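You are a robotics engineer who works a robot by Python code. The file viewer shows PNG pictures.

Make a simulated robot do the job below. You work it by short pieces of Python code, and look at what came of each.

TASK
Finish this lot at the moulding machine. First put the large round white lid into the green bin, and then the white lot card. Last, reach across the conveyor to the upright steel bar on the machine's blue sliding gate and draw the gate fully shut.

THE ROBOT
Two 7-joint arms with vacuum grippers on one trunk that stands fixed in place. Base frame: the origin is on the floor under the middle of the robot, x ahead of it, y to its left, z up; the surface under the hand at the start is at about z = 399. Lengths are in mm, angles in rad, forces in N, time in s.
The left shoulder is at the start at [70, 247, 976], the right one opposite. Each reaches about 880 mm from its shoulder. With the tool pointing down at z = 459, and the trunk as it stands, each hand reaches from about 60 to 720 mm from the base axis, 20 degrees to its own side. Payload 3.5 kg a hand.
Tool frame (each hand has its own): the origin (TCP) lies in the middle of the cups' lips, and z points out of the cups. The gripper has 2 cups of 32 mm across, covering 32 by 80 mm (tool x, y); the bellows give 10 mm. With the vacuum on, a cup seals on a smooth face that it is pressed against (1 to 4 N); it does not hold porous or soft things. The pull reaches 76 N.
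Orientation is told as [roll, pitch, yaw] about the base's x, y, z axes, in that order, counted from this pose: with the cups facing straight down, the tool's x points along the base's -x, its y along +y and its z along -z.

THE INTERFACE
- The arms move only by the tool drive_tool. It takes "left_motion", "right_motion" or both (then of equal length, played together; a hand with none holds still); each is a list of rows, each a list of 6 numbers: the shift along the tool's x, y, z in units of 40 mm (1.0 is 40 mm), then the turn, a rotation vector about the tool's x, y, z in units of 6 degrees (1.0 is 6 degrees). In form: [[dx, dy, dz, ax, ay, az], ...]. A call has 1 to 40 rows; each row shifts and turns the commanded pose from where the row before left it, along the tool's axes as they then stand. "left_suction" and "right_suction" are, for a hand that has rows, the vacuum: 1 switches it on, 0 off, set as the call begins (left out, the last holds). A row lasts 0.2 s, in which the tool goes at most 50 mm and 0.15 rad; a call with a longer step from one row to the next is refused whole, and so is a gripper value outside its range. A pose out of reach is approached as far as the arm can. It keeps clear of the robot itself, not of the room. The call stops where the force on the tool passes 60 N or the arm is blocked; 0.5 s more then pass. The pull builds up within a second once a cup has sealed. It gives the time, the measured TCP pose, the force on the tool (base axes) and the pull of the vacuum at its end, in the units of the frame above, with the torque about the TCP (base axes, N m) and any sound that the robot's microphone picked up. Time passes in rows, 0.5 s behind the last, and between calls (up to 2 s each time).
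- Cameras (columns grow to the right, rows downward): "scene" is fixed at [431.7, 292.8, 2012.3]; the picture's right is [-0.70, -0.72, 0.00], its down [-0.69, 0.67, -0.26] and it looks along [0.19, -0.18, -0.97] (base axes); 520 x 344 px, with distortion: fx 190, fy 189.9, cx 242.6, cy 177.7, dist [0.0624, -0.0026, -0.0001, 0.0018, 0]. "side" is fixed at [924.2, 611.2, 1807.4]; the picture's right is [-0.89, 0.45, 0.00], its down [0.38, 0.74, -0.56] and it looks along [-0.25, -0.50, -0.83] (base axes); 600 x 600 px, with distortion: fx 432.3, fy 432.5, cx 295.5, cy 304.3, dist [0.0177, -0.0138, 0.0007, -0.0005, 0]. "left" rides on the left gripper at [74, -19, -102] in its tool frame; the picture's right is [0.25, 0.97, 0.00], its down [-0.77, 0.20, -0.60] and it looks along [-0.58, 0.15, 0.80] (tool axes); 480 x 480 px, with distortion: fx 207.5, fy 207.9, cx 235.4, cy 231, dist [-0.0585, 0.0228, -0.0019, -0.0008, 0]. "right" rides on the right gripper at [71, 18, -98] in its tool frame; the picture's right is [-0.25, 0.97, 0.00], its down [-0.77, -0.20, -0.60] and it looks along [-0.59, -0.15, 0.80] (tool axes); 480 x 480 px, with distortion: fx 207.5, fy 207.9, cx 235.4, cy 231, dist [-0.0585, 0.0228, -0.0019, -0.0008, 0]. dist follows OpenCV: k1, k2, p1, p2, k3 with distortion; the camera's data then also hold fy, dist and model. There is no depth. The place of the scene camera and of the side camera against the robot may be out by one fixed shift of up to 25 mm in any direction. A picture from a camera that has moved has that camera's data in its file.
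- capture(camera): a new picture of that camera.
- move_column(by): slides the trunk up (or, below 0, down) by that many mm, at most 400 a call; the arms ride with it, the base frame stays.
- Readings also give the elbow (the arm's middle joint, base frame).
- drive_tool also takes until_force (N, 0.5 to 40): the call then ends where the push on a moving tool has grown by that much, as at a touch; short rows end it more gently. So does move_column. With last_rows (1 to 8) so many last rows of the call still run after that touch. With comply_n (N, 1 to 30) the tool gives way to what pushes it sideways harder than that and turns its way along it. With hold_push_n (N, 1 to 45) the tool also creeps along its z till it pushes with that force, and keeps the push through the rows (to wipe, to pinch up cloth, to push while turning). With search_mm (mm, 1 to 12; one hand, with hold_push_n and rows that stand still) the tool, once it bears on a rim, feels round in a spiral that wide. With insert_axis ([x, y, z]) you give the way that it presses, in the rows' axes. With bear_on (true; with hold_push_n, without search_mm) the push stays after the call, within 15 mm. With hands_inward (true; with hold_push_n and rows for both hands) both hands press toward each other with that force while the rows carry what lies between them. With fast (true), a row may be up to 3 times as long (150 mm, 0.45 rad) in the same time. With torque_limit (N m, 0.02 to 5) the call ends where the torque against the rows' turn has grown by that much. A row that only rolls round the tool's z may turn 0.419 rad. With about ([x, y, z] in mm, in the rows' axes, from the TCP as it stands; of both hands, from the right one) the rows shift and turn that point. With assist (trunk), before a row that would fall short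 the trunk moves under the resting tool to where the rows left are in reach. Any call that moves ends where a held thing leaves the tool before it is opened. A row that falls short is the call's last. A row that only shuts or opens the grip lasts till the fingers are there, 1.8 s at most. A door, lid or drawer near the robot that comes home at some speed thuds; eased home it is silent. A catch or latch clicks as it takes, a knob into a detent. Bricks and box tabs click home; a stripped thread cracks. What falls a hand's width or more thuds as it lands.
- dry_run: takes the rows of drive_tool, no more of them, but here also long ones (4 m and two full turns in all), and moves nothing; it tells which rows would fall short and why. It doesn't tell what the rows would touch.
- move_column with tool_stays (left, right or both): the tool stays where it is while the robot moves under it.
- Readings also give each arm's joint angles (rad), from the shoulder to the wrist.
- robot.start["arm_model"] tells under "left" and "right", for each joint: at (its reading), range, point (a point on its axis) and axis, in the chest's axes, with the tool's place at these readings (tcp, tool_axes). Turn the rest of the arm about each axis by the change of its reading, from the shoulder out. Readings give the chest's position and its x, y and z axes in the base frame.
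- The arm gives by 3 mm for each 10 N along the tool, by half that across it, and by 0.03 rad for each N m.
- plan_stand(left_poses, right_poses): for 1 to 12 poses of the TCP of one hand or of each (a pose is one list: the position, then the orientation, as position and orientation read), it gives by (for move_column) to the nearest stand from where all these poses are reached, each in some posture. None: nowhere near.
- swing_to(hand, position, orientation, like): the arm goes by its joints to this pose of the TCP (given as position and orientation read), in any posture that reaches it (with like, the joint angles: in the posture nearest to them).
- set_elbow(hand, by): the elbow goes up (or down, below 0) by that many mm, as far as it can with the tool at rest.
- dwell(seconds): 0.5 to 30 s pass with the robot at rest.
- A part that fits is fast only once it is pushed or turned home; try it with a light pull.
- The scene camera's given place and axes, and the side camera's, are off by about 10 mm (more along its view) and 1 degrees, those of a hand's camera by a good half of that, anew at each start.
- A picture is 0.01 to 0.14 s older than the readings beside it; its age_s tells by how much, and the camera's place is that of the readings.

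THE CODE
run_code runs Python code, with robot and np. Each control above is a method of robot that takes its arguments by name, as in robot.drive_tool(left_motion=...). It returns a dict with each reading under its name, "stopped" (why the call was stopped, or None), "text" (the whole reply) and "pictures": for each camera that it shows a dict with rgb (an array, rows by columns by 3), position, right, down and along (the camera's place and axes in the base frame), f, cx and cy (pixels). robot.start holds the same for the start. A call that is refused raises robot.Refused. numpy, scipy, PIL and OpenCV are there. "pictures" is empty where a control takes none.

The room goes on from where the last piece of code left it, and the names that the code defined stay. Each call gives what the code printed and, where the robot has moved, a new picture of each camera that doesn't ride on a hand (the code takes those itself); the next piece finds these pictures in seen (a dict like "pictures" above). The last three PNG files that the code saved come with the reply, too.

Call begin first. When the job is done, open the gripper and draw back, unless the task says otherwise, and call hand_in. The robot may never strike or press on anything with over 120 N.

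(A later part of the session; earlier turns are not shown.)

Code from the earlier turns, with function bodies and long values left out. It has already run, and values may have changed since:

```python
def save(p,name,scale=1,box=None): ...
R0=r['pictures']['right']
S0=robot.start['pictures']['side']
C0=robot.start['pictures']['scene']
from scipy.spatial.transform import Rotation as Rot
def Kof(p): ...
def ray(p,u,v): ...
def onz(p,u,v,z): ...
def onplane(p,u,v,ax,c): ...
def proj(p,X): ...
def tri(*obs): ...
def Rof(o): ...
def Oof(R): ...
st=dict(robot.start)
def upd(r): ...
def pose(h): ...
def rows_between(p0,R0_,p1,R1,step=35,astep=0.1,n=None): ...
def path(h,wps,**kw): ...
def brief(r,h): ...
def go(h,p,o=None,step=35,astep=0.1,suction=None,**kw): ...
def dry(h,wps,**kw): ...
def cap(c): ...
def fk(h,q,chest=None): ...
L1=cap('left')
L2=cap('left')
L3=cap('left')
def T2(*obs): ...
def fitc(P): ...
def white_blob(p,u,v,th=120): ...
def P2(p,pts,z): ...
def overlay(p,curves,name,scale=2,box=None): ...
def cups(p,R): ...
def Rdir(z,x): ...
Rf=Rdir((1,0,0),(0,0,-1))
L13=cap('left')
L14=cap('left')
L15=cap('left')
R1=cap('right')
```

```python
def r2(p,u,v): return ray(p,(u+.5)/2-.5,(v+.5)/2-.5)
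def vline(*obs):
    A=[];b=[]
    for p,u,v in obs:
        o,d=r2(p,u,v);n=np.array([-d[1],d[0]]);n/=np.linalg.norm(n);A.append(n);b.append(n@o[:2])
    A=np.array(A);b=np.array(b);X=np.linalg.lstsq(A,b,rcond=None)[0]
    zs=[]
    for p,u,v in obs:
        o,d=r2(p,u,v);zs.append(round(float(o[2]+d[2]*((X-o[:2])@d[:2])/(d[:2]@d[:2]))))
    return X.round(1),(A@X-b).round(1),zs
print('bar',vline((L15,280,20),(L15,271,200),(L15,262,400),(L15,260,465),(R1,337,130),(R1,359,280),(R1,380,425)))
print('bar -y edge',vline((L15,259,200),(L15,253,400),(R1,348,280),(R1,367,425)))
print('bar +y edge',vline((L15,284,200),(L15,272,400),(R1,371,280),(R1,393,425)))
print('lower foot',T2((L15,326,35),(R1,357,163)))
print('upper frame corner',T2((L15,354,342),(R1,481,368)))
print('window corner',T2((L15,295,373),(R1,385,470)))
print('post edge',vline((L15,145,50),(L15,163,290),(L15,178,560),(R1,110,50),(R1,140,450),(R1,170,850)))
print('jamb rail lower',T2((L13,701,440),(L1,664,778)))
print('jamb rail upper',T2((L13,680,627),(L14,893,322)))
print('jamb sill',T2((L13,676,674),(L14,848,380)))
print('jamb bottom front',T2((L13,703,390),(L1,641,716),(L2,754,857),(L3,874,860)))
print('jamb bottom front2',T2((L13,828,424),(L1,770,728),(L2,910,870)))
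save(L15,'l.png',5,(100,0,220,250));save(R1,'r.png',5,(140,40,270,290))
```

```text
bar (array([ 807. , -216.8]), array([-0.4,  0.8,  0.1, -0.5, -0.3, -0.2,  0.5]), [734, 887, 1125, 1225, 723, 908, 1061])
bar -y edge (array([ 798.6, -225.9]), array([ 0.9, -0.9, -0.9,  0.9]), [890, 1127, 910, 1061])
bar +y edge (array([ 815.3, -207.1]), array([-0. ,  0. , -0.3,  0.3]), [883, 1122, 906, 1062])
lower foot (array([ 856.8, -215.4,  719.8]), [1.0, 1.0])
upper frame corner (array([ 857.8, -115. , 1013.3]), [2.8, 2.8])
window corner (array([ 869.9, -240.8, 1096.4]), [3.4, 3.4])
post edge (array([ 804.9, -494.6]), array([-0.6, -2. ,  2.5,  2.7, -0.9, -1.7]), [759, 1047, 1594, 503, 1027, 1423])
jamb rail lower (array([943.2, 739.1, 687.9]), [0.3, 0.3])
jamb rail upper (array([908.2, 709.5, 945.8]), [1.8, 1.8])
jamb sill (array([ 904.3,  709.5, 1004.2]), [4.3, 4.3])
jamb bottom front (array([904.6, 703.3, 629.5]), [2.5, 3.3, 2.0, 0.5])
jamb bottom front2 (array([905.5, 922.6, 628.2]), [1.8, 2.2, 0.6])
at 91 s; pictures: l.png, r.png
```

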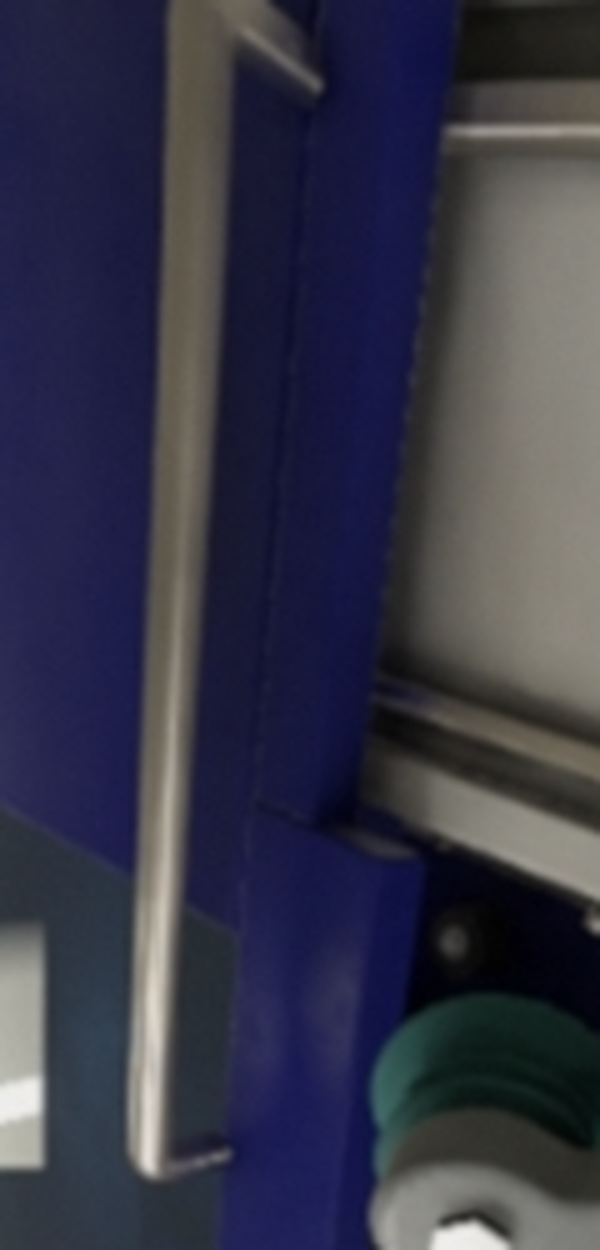

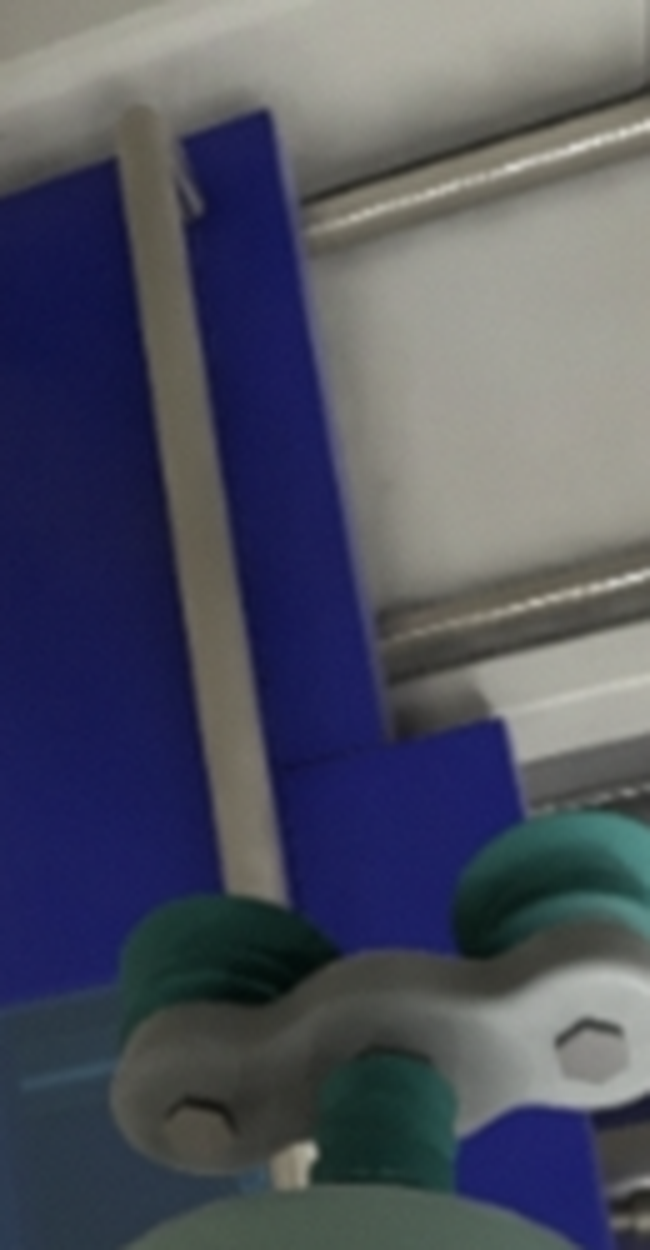

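```python
print('fence junction',tri((R0,224/2,331/2),(S0,60+613/3,743/3)))
print('fence bar R0 at y', [onplane(R0,u/2,v/2,1,-500).round() for u,v in[(245,380),(30,55),(130,190)]])
print('post foot',onz(R0,340/2,318/2,0),onz(R0,222/2,55/2,0),onz(S0,237,337,0),onz(S0,352,287,0))
print('cube',onplane(L14,706/2,597/2,0,870),onplane(L14,690/2,590/2,0,904),onplane(C0,150/3,700/3,0,880))
def Rbar(phi): 
    phi=np.radians(phi); return Rdir((np.cos(phi),np.sin(phi),0),(-np.sin(phi),np.cos(phi),0))
r=dry('right',[((640,-200,1050),Rbar(10)),((720,-280,980),Rbar(10)),((833,-280,980),Rbar(10)),((833,0,980),Rbar(15)),((833,140,980),Rbar(20))],step=60,astep=0.2)
print(r.keys())
r=dry('left',[((680,100,980),Rbar(0)),((830,60,980),Rbar(5)),((833,400,980),Rbar(15)),((833,620,980),Rbar(25)),((833,700,980),Rbar(25))],step=50,astep=0.2)
```

```text
fence junction (array([ 520.3, -467.2,  531.9]), [14.1, 14.1])
fence bar R0 at y [array([ 623., -500.,  534.]), array([ 147., -500.,  543.]), array([ 292., -500.,  524.])]
post foot [ 683.40091903 -468.41758897    0.        ] [  66.17952882 -471.61774666    0.        ] [ 705.04060582 -435.64713733    0.        ] [  58.89385475 -439.82519106    0.        ]
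cube [ 870.          745.74148441 1343.07817381] [ 904.          753.49974308 1372.50303016] [ 880.          762.54853779 1311.43513027]
every row is in reach
dict_keys(['stopped', 'text', 'every row is in reach', 'pictures'])
left hand would fall short: row 27 (row 27: the arm is stretched; short by 15.0 mm and 0.0 rad; no clear posture reaches the last pose from here; with assist the robot looks for a place from which the rows are in reach)
at 91 s; pictures: scene, side
```

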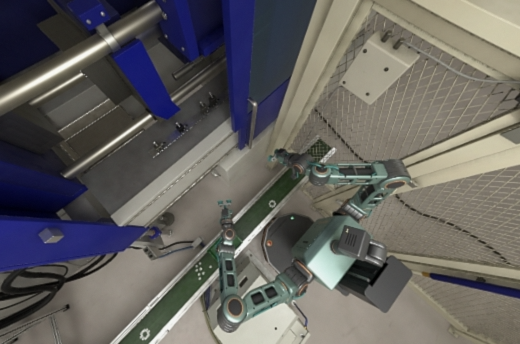

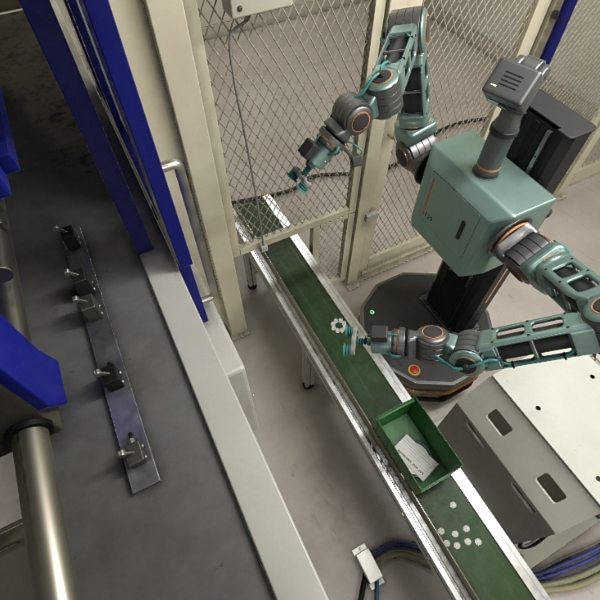

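```python
def go_steps(h,p,R,n,ymin=-370,**kw):
    p0,Ra=pose(h);rv=Rot.from_matrix(Ra.T@R).as_rotvec()
    for i in range(1,n+1):
        r=go(h,p0+(np.array(p)-p0)*i/n,Ra@Rot.from_rotvec(rv*i/n).as_matrix(),**kw)
        if r['stopped'] or (h=='right' and r['right_elbow'][1]<ymin): print('halt');return False
    return True
go_steps('right',(700,-150,1020),Rbar(5),6,step=20,astep=0.08)
R2=cap('right');save(R2,'r.png',2)
```

```text
right t 92.8 stop None pos [585.8, -107.7, 1129.4] ori [0.385, -0.83, -0.37] F [-1.0, 0.0, 0.8] M [-0.02, 0.02, -0.01] pull 0.0 q [2.786, 0.318, 0.922, 1.78, 0.876, -0.209, 0.117] elb [210.9, -334.9, 1297.3]
   > right joints allow a turn about the tool's z of: [2.967, -3.142]
right t 94.1 stop None pos [606.3, -116.4, 1104.8] ori [0.762, -0.78, -0.735] F [0.7, -0.2, -0.5] M [-0.02, 0.03, -0.01] pull 0.0 q [2.71, 0.414, 0.923, 1.883, 0.796, 0.042, 0.337] elb [226.5, -366.6, 1276.7]
   > right joints allow a turn about the tool's z of: [2.793, -3.491]
right t 95.4 stop None pos [628.4, -123.4, 1084.2] ori [1.063, -0.636, -1.021] F [1.1, 0.2, 0.1] M [0.02, 0.0, -0.03] pull 0.0 q [2.616, 0.476, 0.915, 1.937, 0.71, 0.286, 0.524] elb [249.2, -390.5, 1253.9]
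   > right joints allow a turn about the tool's z of: [2.618, -4.014]
halt
at 95 s; pictures: scene, side, r.png
```

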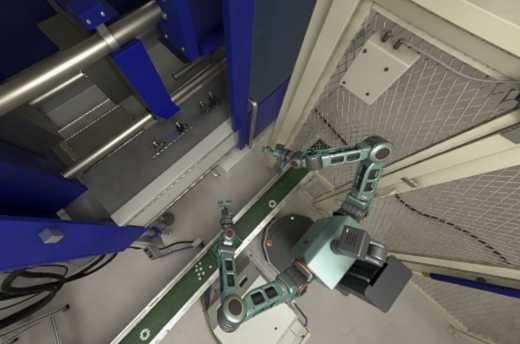

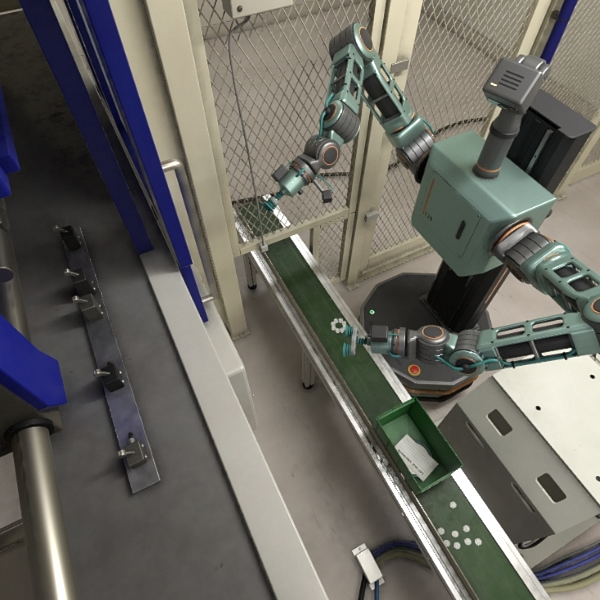

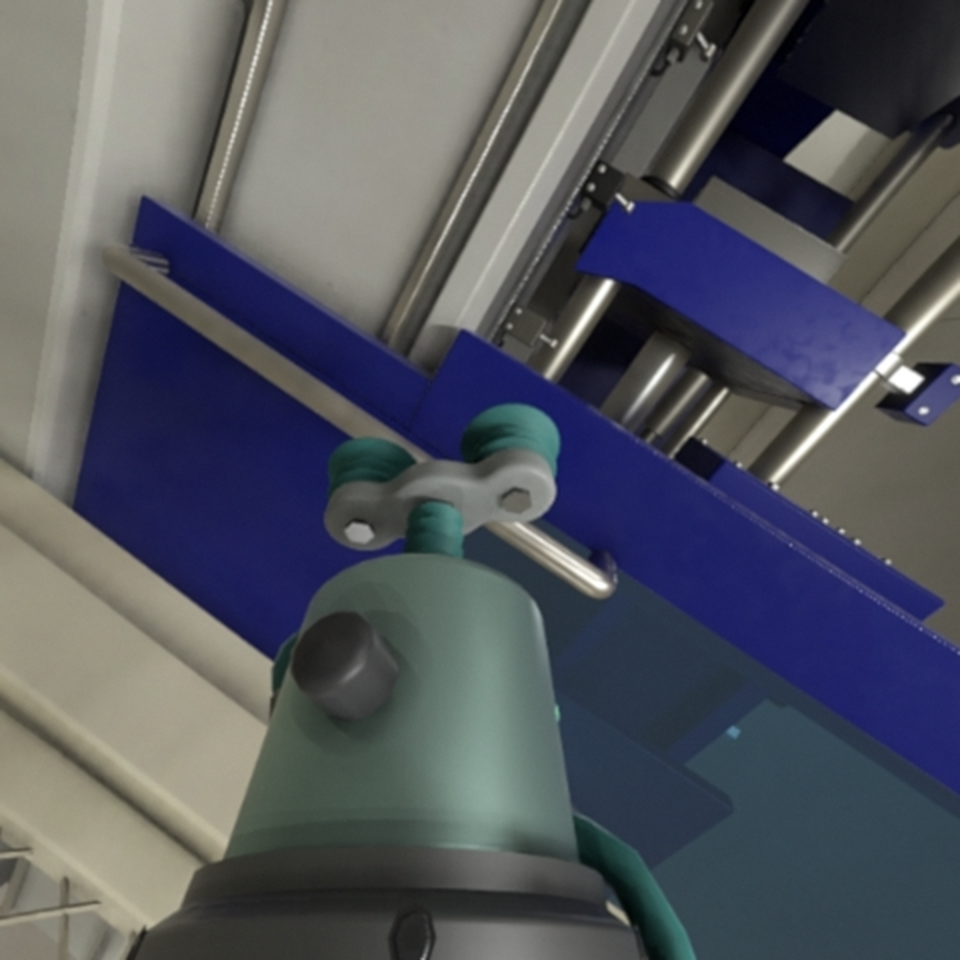

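```python
r=upd(robot.set_elbow(hand='right',by=50));brief(r,'right')
```

```text
right t 96.5 stop None pos [629.1, -123.5, 1083.3] ori [1.061, -0.638, -1.019] F [-0.9, 1.0, 0.3] M [-0.02, -0.01, -0.01] pull 0.1 q [2.813, 0.269, 0.559, 1.955, 0.382, 0.222, 0.67] elb [207.8, -324.5, 1298.8]
at 97 s; pictures: scene, side
```

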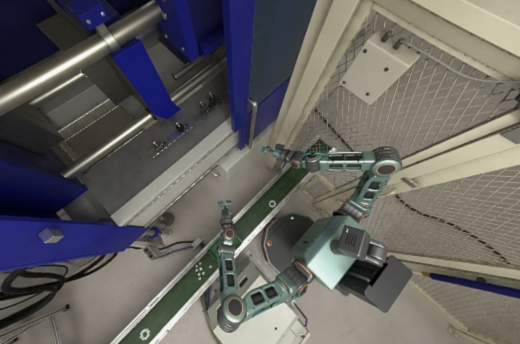

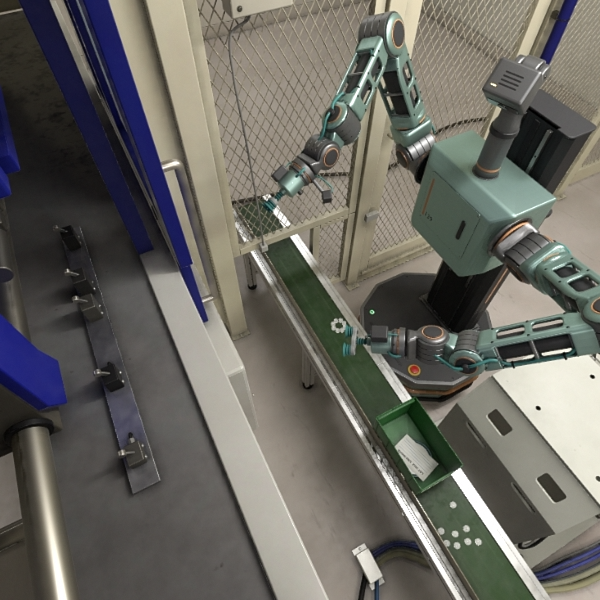

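```python
def keep_elbow(lim=-300):
    for k in range(3):
        if st['right_elbow'][1]>lim: break
        r=upd(robot.set_elbow(hand='right',by=30));print('  elbow ->',r['right_elbow'],r['stopped'])
def go_r(p,R,n,**kw):
    p0,Ra=pose('right');rv=Rot.from_matrix(Ra.T@R).as_rotvec()
    for i in range(1,n+1):
        keep_elbow()
        r=go('right',p0+(np.array(p)-p0)*i/n,Ra@Rot.from_rotvec(rv*i/n).as_matrix(),**kw)
        if r['stopped'] or r['right_elbow'][1]<-370: print('halt');return False
    return True
go_r((730,-160,1000),Rbar(5),4,step=20,astep=0.08)
R3=cap('right');save(R3,'r.png',2)
```

```text
elbow -> [183.3, -272.2, 1317.0] None
right t 98.6 stop None pos [653.8, -133.4, 1061.5] ori [1.231, -0.503, -1.187] F [-1.1, 0.4, 0.1] M [0.02, -0.02, 0.03] pull 0.2 q [2.791, 0.133, 0.354, 1.96, 0.155, 0.405, 0.897] elb [219.5, -282.9, 1301.9]
   > right joints allow a turn about the tool's z of: [2.443, -2.443]
right t 99.6 stop None pos [680.7, -141.2, 1043.2] ori [1.37, -0.348, -1.301] F [0.3, 0.4, 1.1] M [-0.03, 0.04, 0.0] pull 0.0 q [2.669, 0.168, 0.36, 1.93, 0.131, 0.595, 1.002] elb [260.0, -294.6, 1281.8]
   > right joints allow a turn about the tool's z of: [2.443, -1.92]
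right t 100.6 stop None pos [704.6, -150.3, 1020.6] ori [1.484, -0.174, -1.412] F [0.2, 0.2, -0.2] M [-0.01, 0.03, -0.02] pull 0.1 q [2.539, 0.188, 0.391, 1.885, 0.161, 0.782, 1.15] elb [293.5, -300.2, 1252.7]
   > right joints allow a turn about the tool's z of: [3.491, -1.396]
  elbow -> [277.8, -218.3, 1269.6] None
right t 102.7 stop None pos [731.1, -160.8, 999.7] ori [1.565, 0.003, -1.478] F [-0.1, -0.4, 0.6] M [0.01, -0.01, 0.02] pull 0.0 q [2.477, -0.01, 0.206, 1.806, 0.122, 0.89, 1.548] elb [311.8, -239.1, 1240.1]
   > right joints allow a turn about the tool's z of: [3.84, -0.698]
at 103 s; pictures: scene, side, r.png
```

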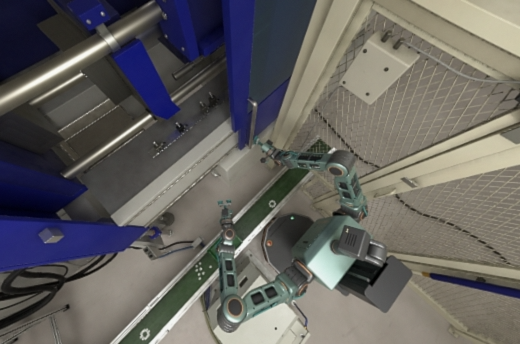

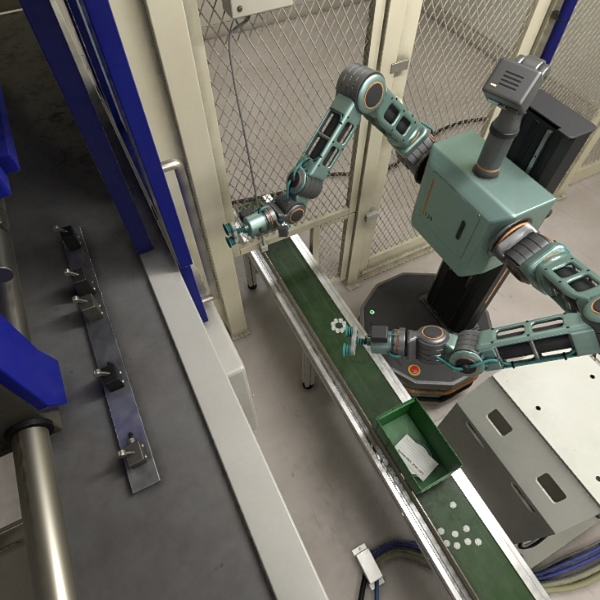

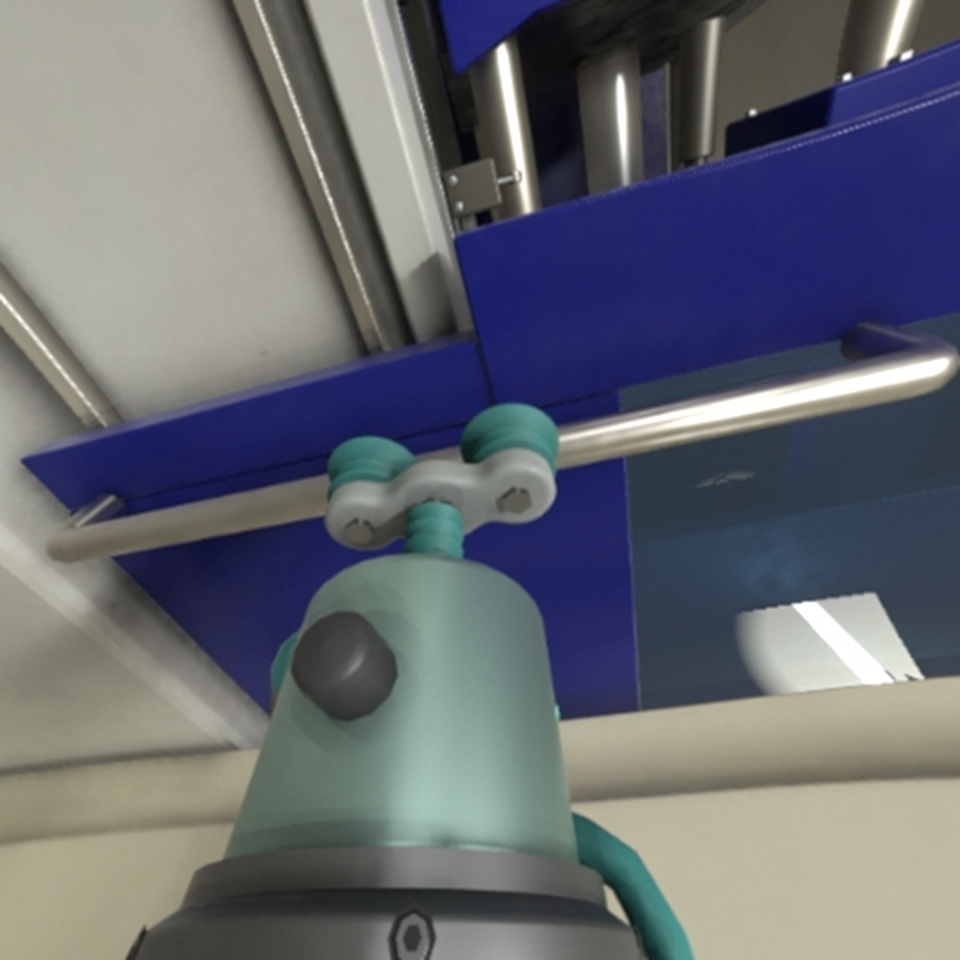

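```python
go_r((735,-275,985),Rbar(10),3,step=15,astep=0.08)
R4=cap('right');save(R4,'r.png',2)
```

```text
right t 103.8 stop None pos [730.6, -199.1, 994.4] ori [1.574, -0.002, -1.453] F [1.7, 0.5, 0.2] M [0.0, -0.04, 0.03] pull 0.1 q [2.475, 0.003, 0.04, 1.817, -0.143, 0.909, 1.428] elb [313.5, -247.6, 1242.2]
   > right joints allow a turn about the tool's z of: [3.665, -0.698]
right t 104.8 stop None pos [734.1, -235.9, 991.5] ori [1.569, 0.005, -1.427] F [0.2, 0.2, 0.0] M [-0.02, -0.03, 0.02] pull 0.0 q [2.454, 0.037, -0.099, 1.798, -0.391, 0.885, 1.302] elb [321.1, -262.2, 1231.7]
   > right joints allow a turn about the tool's z of: [3.491, -0.873]
right t 105.8 stop None pos [735.9, -275.9, 984.3] ori [1.565, -0.007, -1.397] F [0.1, 0.2, 0.0] M [0.02, -0.03, -0.03] pull 0.0 q [2.414, 0.07, -0.241, 1.759, -0.63, 0.85, 1.178] elb [330.5, -277.7, 1221.3]
   > right joints allow a turn about the tool's z of: [2.793, -1.222]
at 106 s; pictures: scene, side, r.png
```

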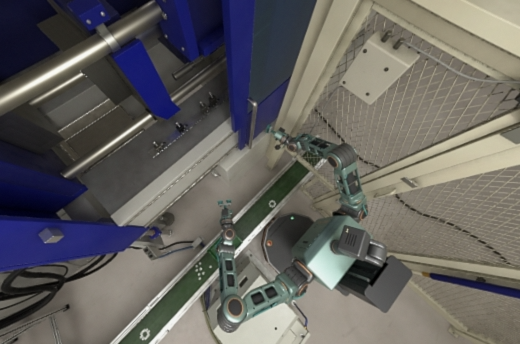

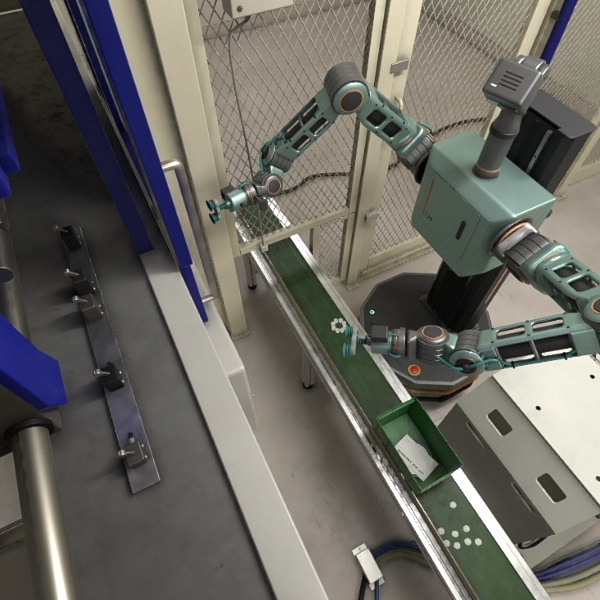

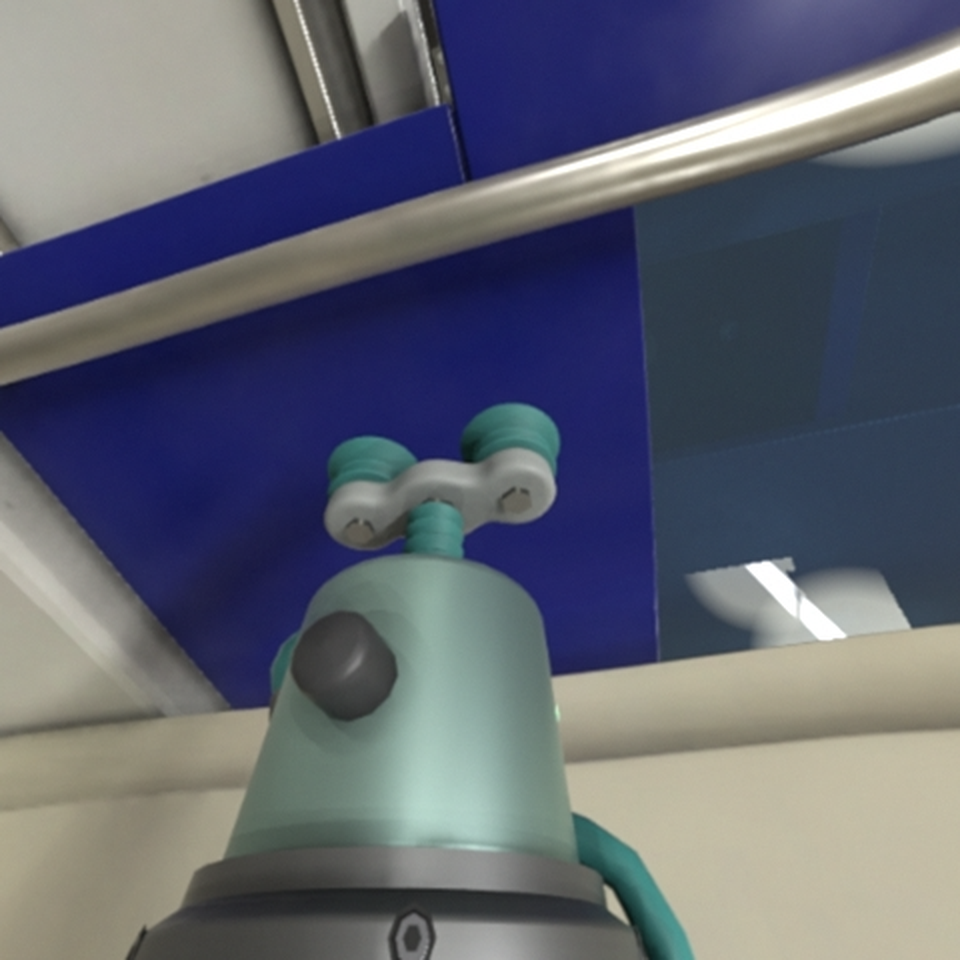

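```python
print('bar',vline((R3,600,442),(R3,300,502),(R3,800,396),(R4,470,215),(R4,200,296),(R4,700,152)))
print('bar all',vline((R3,600,442),(R3,300,502),(R4,470,215),(R4,200,296),(L15,271,200),(L15,262,400),(R1,359,280),(R2,300,385)))
print('edge+',vline((R3,600,420),(R4,470,181)),'edge-',vline((R3,600,463),(R4,470,249)))
print('step corner',T2((R3,473,337),(R4,447,106)))
print('upper corner',T2((R3,455,237),(R2,463,329),(R1,481,368),(L15,354,342)))
print('lower corner',T2((R3,22,460),(R2,143,196),(R1,387,124)))
for x in (855,865,875):
    print(x,[onplane(p,(u+.5)/2-.5,(v+.5)/2-.5,0,x).round() for p,u,v in((R3,618,392),(R3,638,708),(R4,634,210),(R4,658,660),(R1,147,512),(R1,325,478),(L15,295,373),(L15,166,302))])
```

```text
bar (array([ 806.7, -208.8]), array([ 0.9,  0.3, -1.2, -0. , -0.4,  0.4]), [1049, 884, 1144, 997, 878, 1081])
bar all (array([ 802.2, -210. ]), array([-2.6, -3.1, -0.9, -1.3,  0.4, -0.4,  4.5,  3.1]), [1049, 886, 997, 881, 887, 1122, 912, 924])
edge+ (array([ 807.3, -198. ]), array([0., 0.]), [1050, 1000]) edge- (array([ 803.7, -220.1]), array([0., 0.]), [1047, 994])
step corner (array([ 864.8, -159.5,  995.6]), [0.2, 0.2])
upper corner (array([ 854.7, -111.7, 1007.7]), [8.8, 3.6, 6.2, 6.9])
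lower corner (array([ 828. , -159.4,  708.9]), [6.5, 2.9, 6.1])
855 [array([ 855., -208., 1071.]), array([ 855., -574., 1069.]), array([ 855., -222., 1072.]), array([ 855., -548., 1070.]), array([ 855., -546., 1086.]), array([ 855., -307., 1091.]), array([ 855., -217., 1090.]), array([ 855., -604., 1089.])]
865 [array([ 865., -213., 1073.]), array([ 865., -595., 1071.]), array([ 865., -222., 1075.]), array([ 865., -563., 1073.]), array([ 865., -557., 1084.]), array([ 865., -313., 1089.]), array([ 865., -231., 1096.]), array([ 865., -628., 1094.])]
875 [array([ 875., -218., 1076.]), array([ 875., -615., 1073.]), array([ 875., -222., 1078.]), array([ 875., -577., 1076.]), array([ 875., -568., 1082.]), array([ 875., -318., 1087.]), array([ 875., -244., 1101.]), array([ 875., -652., 1100.])]
at 106 s; pictures: none, as the robot has not moved
```

```python
go('right',(790,-265,980),Rbar(10),step=10)
go('right',(831,-262,980),Rbar(10),step=5,until_force=5)
R5=cap('right');save(R5,'r.png',2);save(cap('left'),'l.png',2)
```

```text
right t 107.5 stop None pos [789.8, -265.3, 978.5] ori [1.574, -0.001, -1.396] F [-0.1, 0.1, -0.2] M [0.05, 0.01, 0.0] pull 0.0 q [2.307, 0.072, -0.168, 1.539, -0.482, 0.771, 1.3] elb [354.5, -278.8, 1194.2]
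   > right joints allow a turn about the tool's z of: [3.491, -1.396]
right t 109.8 stop None pos [830.8, -260.9, 980.7] ori [1.569, 0.005, -1.396] F [-0.7, -0.3, -0.1] M [0.0, 0.01, -0.05] pull 0.0 q [2.225, 0.08, -0.115, 1.347, -0.398, 0.667, 1.367] elb [370.6, -278.6, 1171.9]
   > right joints allow a turn about the tool's z of: [3.665, -1.745]
at 110 s; pictures: scene, side, r.png, l.png
```

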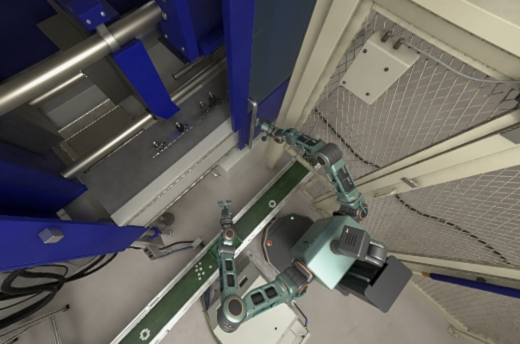

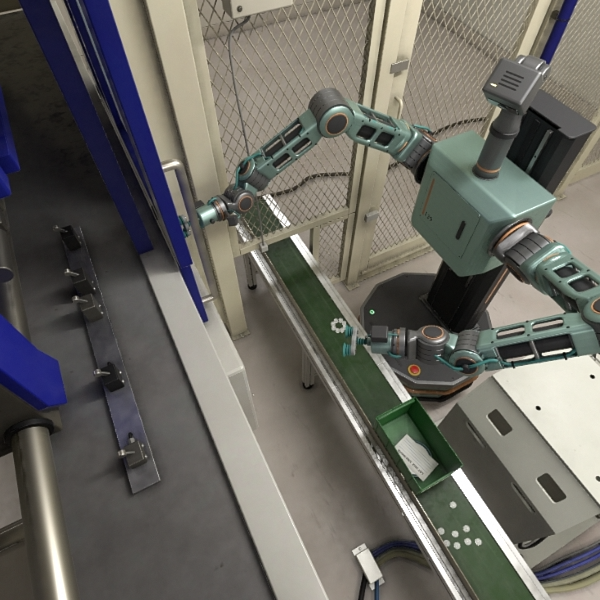

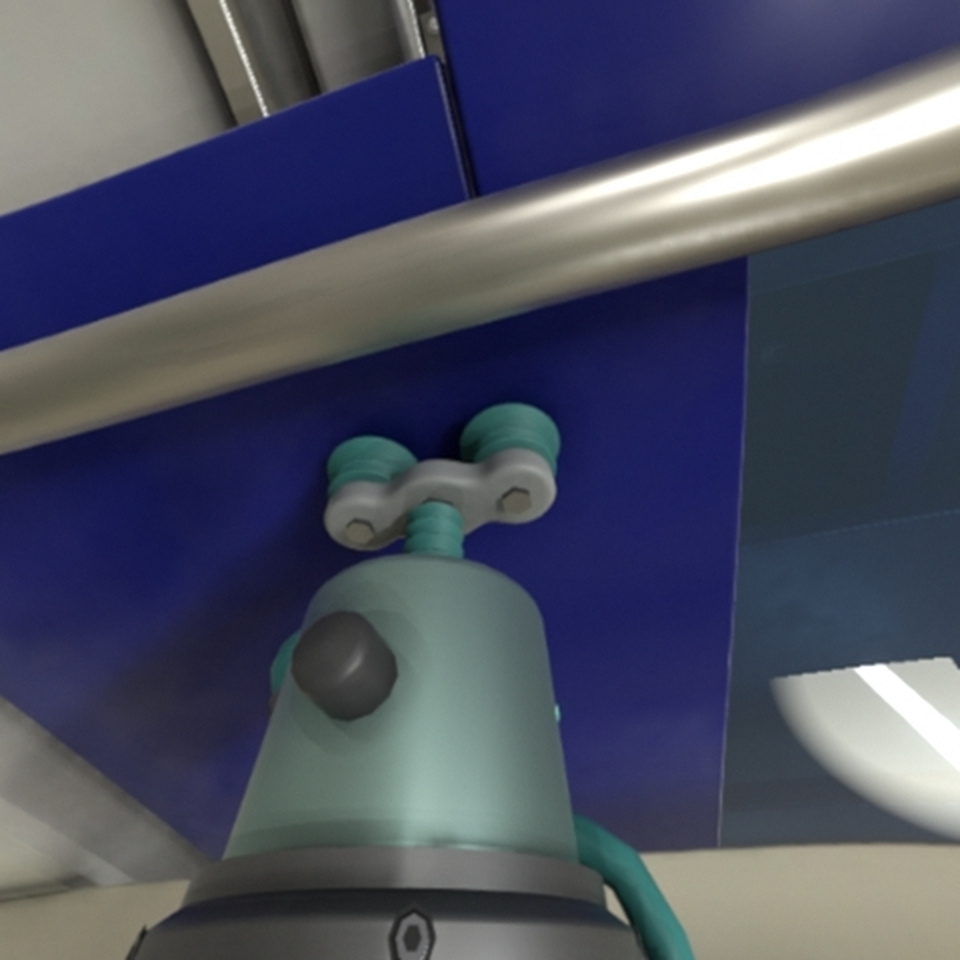

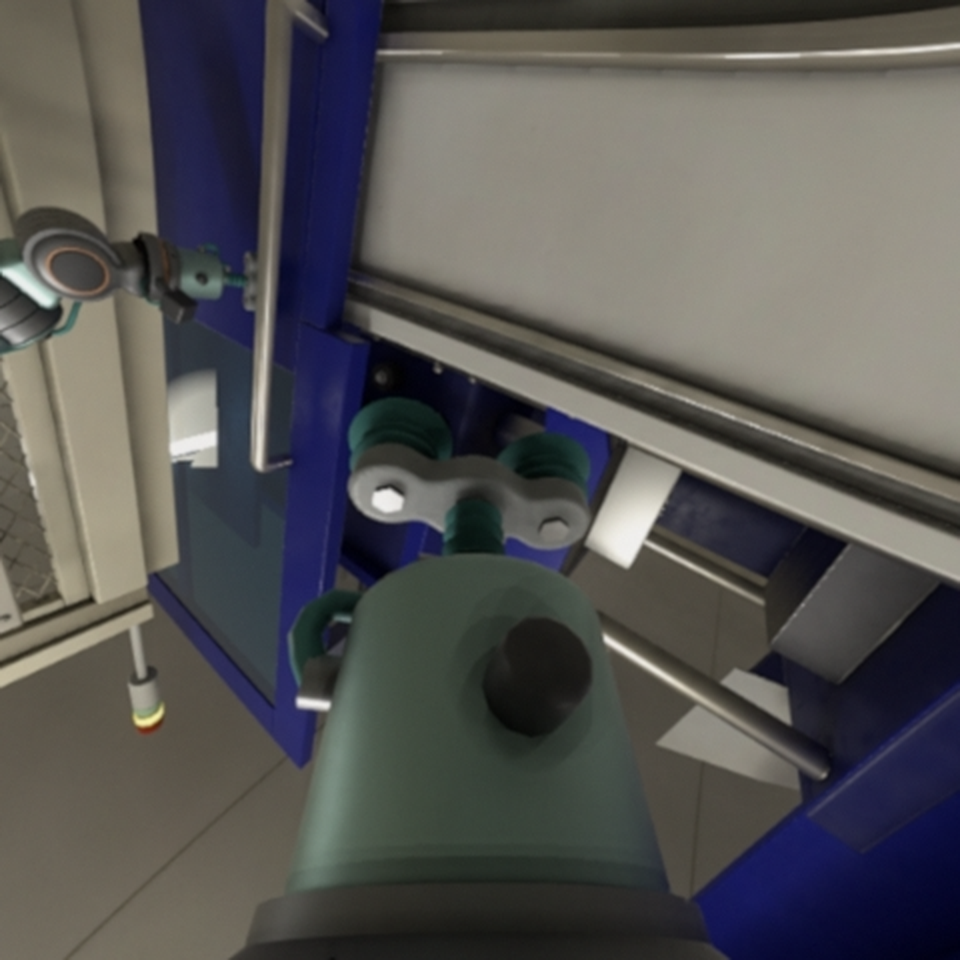

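```python
b=vline((R3,600,442),(R4,470,215),(R5,470,264));print(b)
print('edge+',vline((R3,600,420),(R4,470,181),(R5,470,199)),'edge-',vline((R3,600,463),(R4,470,249),(R5,470,329)))
p,R=pose('right');print('bar in tool',R.T@(np.r_[b[0],p[2]]-p))
print('step corner',T2((R3,473,337),(R4,447,106),(R5,436,56)))
print('window line',vline((R4,470,181),(R3,600,420)))
r=go('right',(831,-215,980),Rbar(10),step=2,until_force=5)
R6=cap('right');save(R6,'r.png',2)
```

```text
(array([ 805.5, -209.2]), array([-0. , -0.3,  0.3]), [1049, 997, 996])
edge+ (array([ 808.2, -198.5]), array([-0. , -0.6,  0.6]), [1051, 1000, 999]) edge- (array([ 803.8, -220.3]), array([-0.1, -0.1,  0.2]), [1048, 994, 993])
bar in tool [ 55.31136451  -0.3051624  -15.92293415]
step corner (array([ 864.8, -159.5,  996.1]), [0.7, 0.3, 1.1])
window line (array([ 807.3, -198. ]), array([0., 0.]), [1000, 1050])
right t 114.9 stop None pos [831.7, -214.8, 981.7] ori [1.569, 0.005, -1.394] F [0.4, -4.2, 1.6] M [0.04, 0.03, 0.08] pull 0.1 q [2.231, 0.031, -0.026, 1.36, -0.279, 0.679, 1.398] elb [370.8, -259.8, 1170.8]
   > right joints allow a turn about the tool's z of: [3.665, -1.222]
at 115 s; pictures: scene, side, r.png
```

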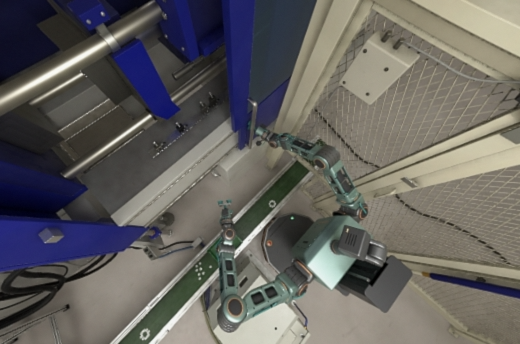

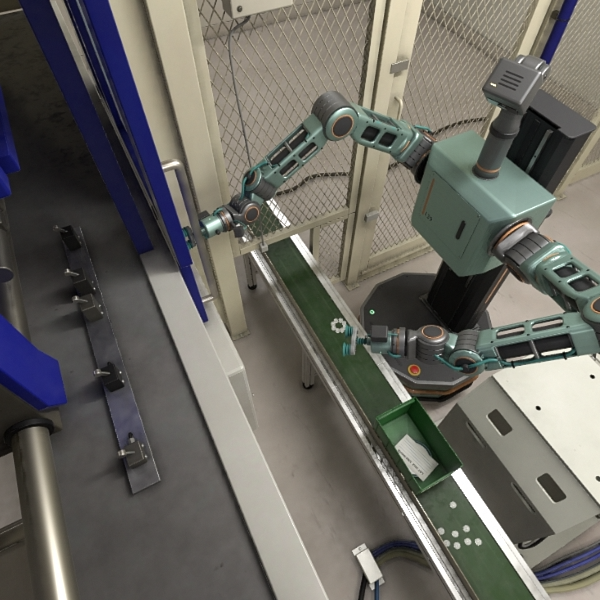

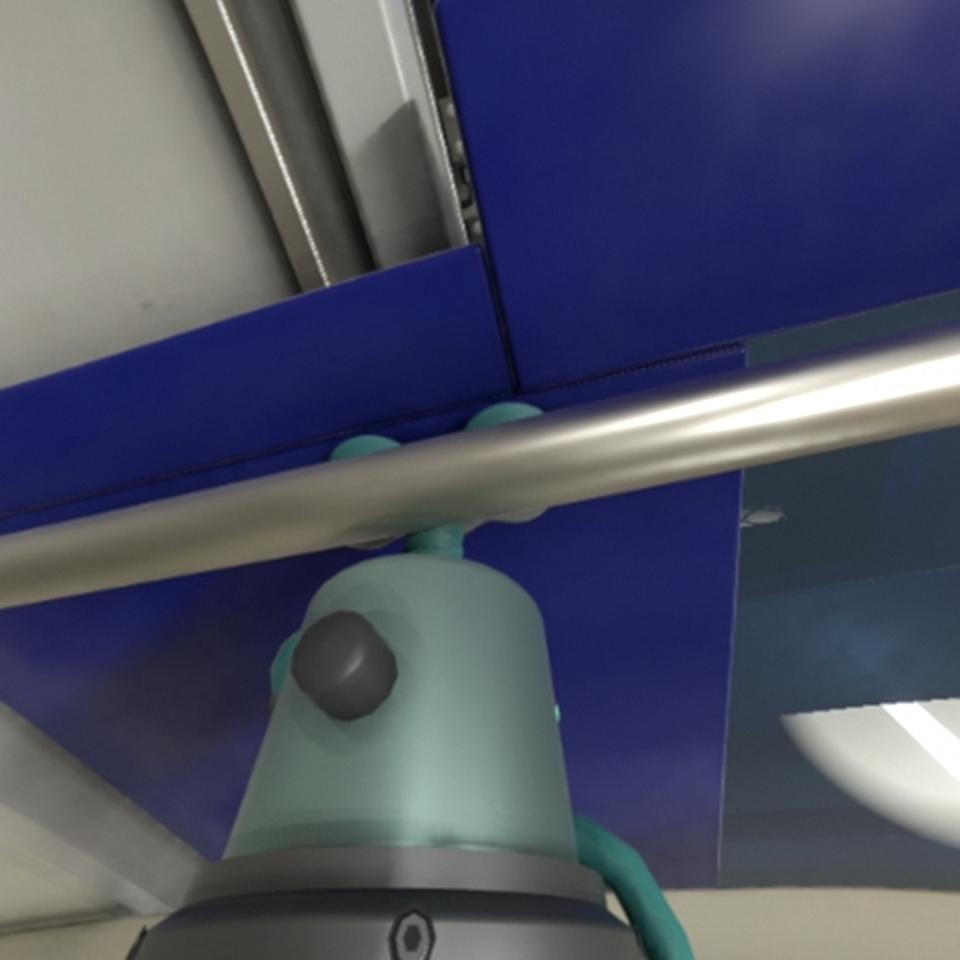

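```python
go('left',(620,420,980),Rf,step=25,astep=0.08)
go('left',(660,440,980),Rbar(0),step=25,astep=0.1)
r=go('right',(831,-100,980),Rbar(12),step=5,until_force=20)
print('bar',onplane(cap('right'),235,230,0,805.5))
save(cap('right'),'r.png',2)
```

```text
left t 117.1 stop None pos [620.4, 422.0, 980.2] ori [-2.703, -1.57, 2.704] F [0.6, 0.4, 0.2] M [0.02, -0.02, -0.04] pull 0.0 q [2.728, 1.077, 0.047, 2.084, -0.412, 0.675, -1.312] elb [168.6, 560.1, 1121.0]
   > left joints allow a turn about the tool's z of: [2.269, -4.363]
left t 120.8 stop None pos [661.7, 437.6, 979.9] ori [1.569, -0.002, -1.571] F [-0.9, 0.3, -0.2] M [-0.01, 0.02, 0.01] pull 0.2 q [2.608, 0.71, -0.168, 1.908, -0.648, 0.675, -2.573] elb [232.6, 483.6, 1193.1]
   > left joints allow a turn about the tool's z of: [2.269, -6.109]
right t 125.9 stop None pos [831.5, -103.8, 980.3] ori [1.569, -0.008, -1.358] F [1.5, -8.6, 4.6] M [0.03, 0.15, 0.27] pull 0.1 q [2.213, -0.11, 0.141, 1.314, -0.052, 0.672, 1.482] elb [373.7, -203.8, 1164.2]
   > right joints allow a turn about the tool's z of: [3.84, -0.698]
bar [805.5        -91.87168501 985.76139796]
at 126 s; pictures: scene, side, r.png
```

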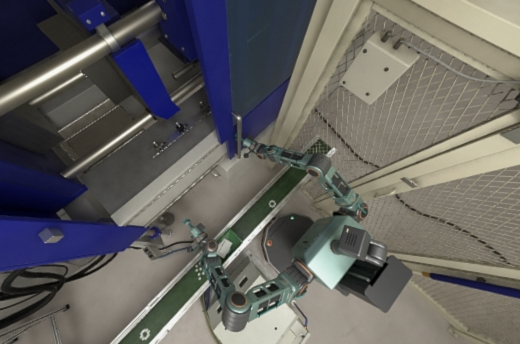

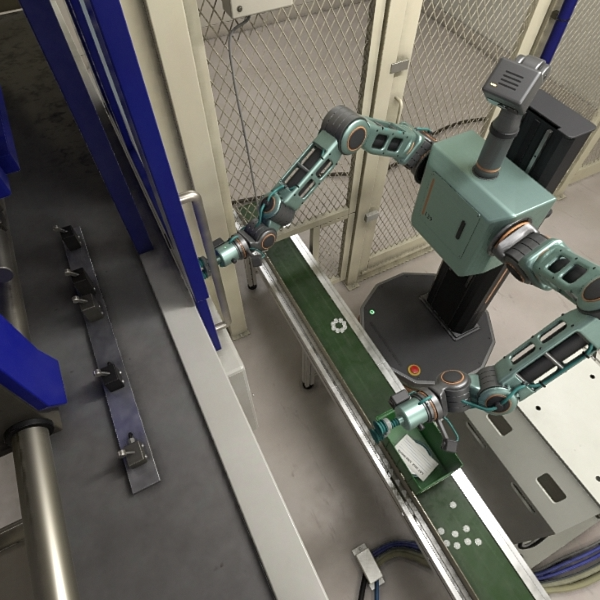

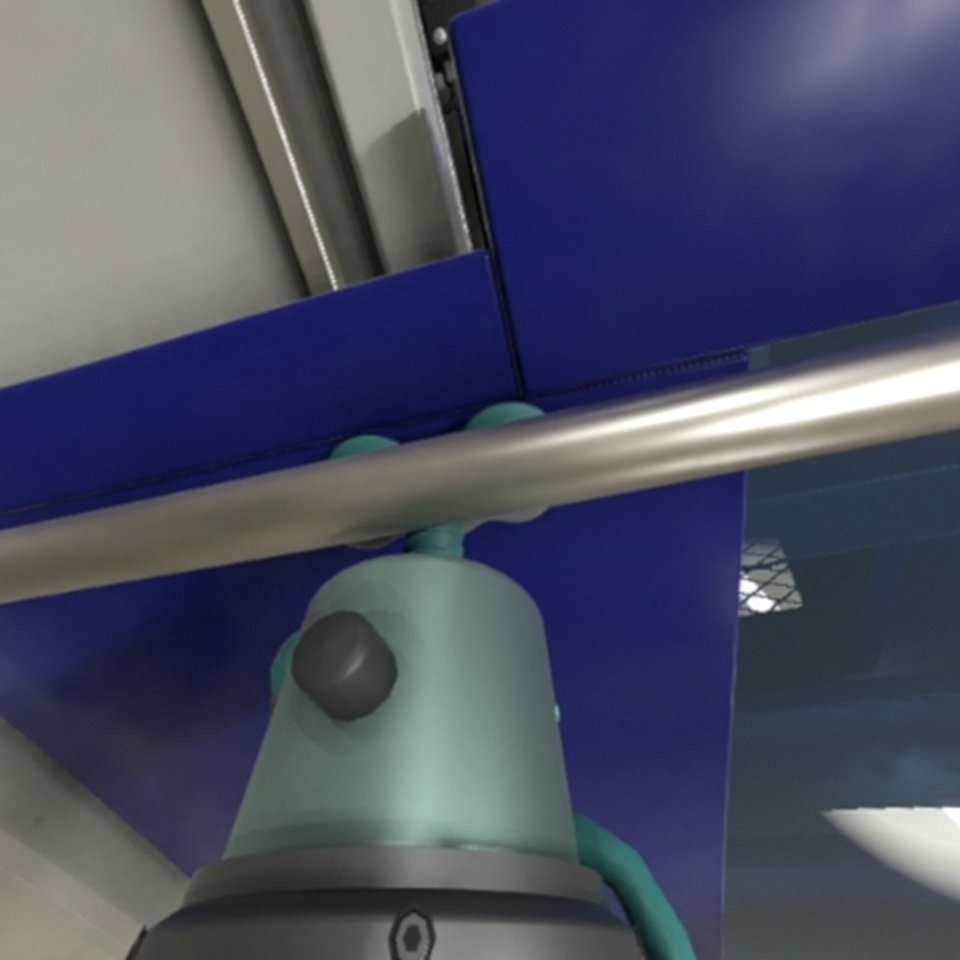

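```python
r=go('right',(832,10,980),Rbar(15),step=5,until_force=20)
if not r['stopped']: r=go('right',(833,120,980),Rbar(18),step=5,until_force=20)
R7=cap('right');save(R7,'r.png',2)
```

```text
right t 131.0 stop None pos [833.0, 8.2, 979.3] ori [1.569, 0.001, -1.31] F [2.4, -8.5, 1.7] M [0.01, 0.12, 0.31] pull 0.2 q [2.133, -0.216, 0.339, 1.138, 0.12, 0.595, 1.463] elb [379.6, -160.5, 1136.6]
   > right joints allow a turn about the tool's z of: [4.189, -0.349]
right t 136.1 stop None pos [834.3, 121.2, 981.0] ori [1.577, 0.001, -1.259] F [1.6, -9.7, 1.8] M [0.0, 0.09, 0.35] pull 0.1 q [1.932, -0.302, 0.646, 0.787, 0.202, 0.487, 1.159] elb [391.5, -121.5, 1074.7]
   > right joints allow a turn about the tool's z of: [4.189, -0.349]
at 136 s; pictures: scene, side, r.png
```

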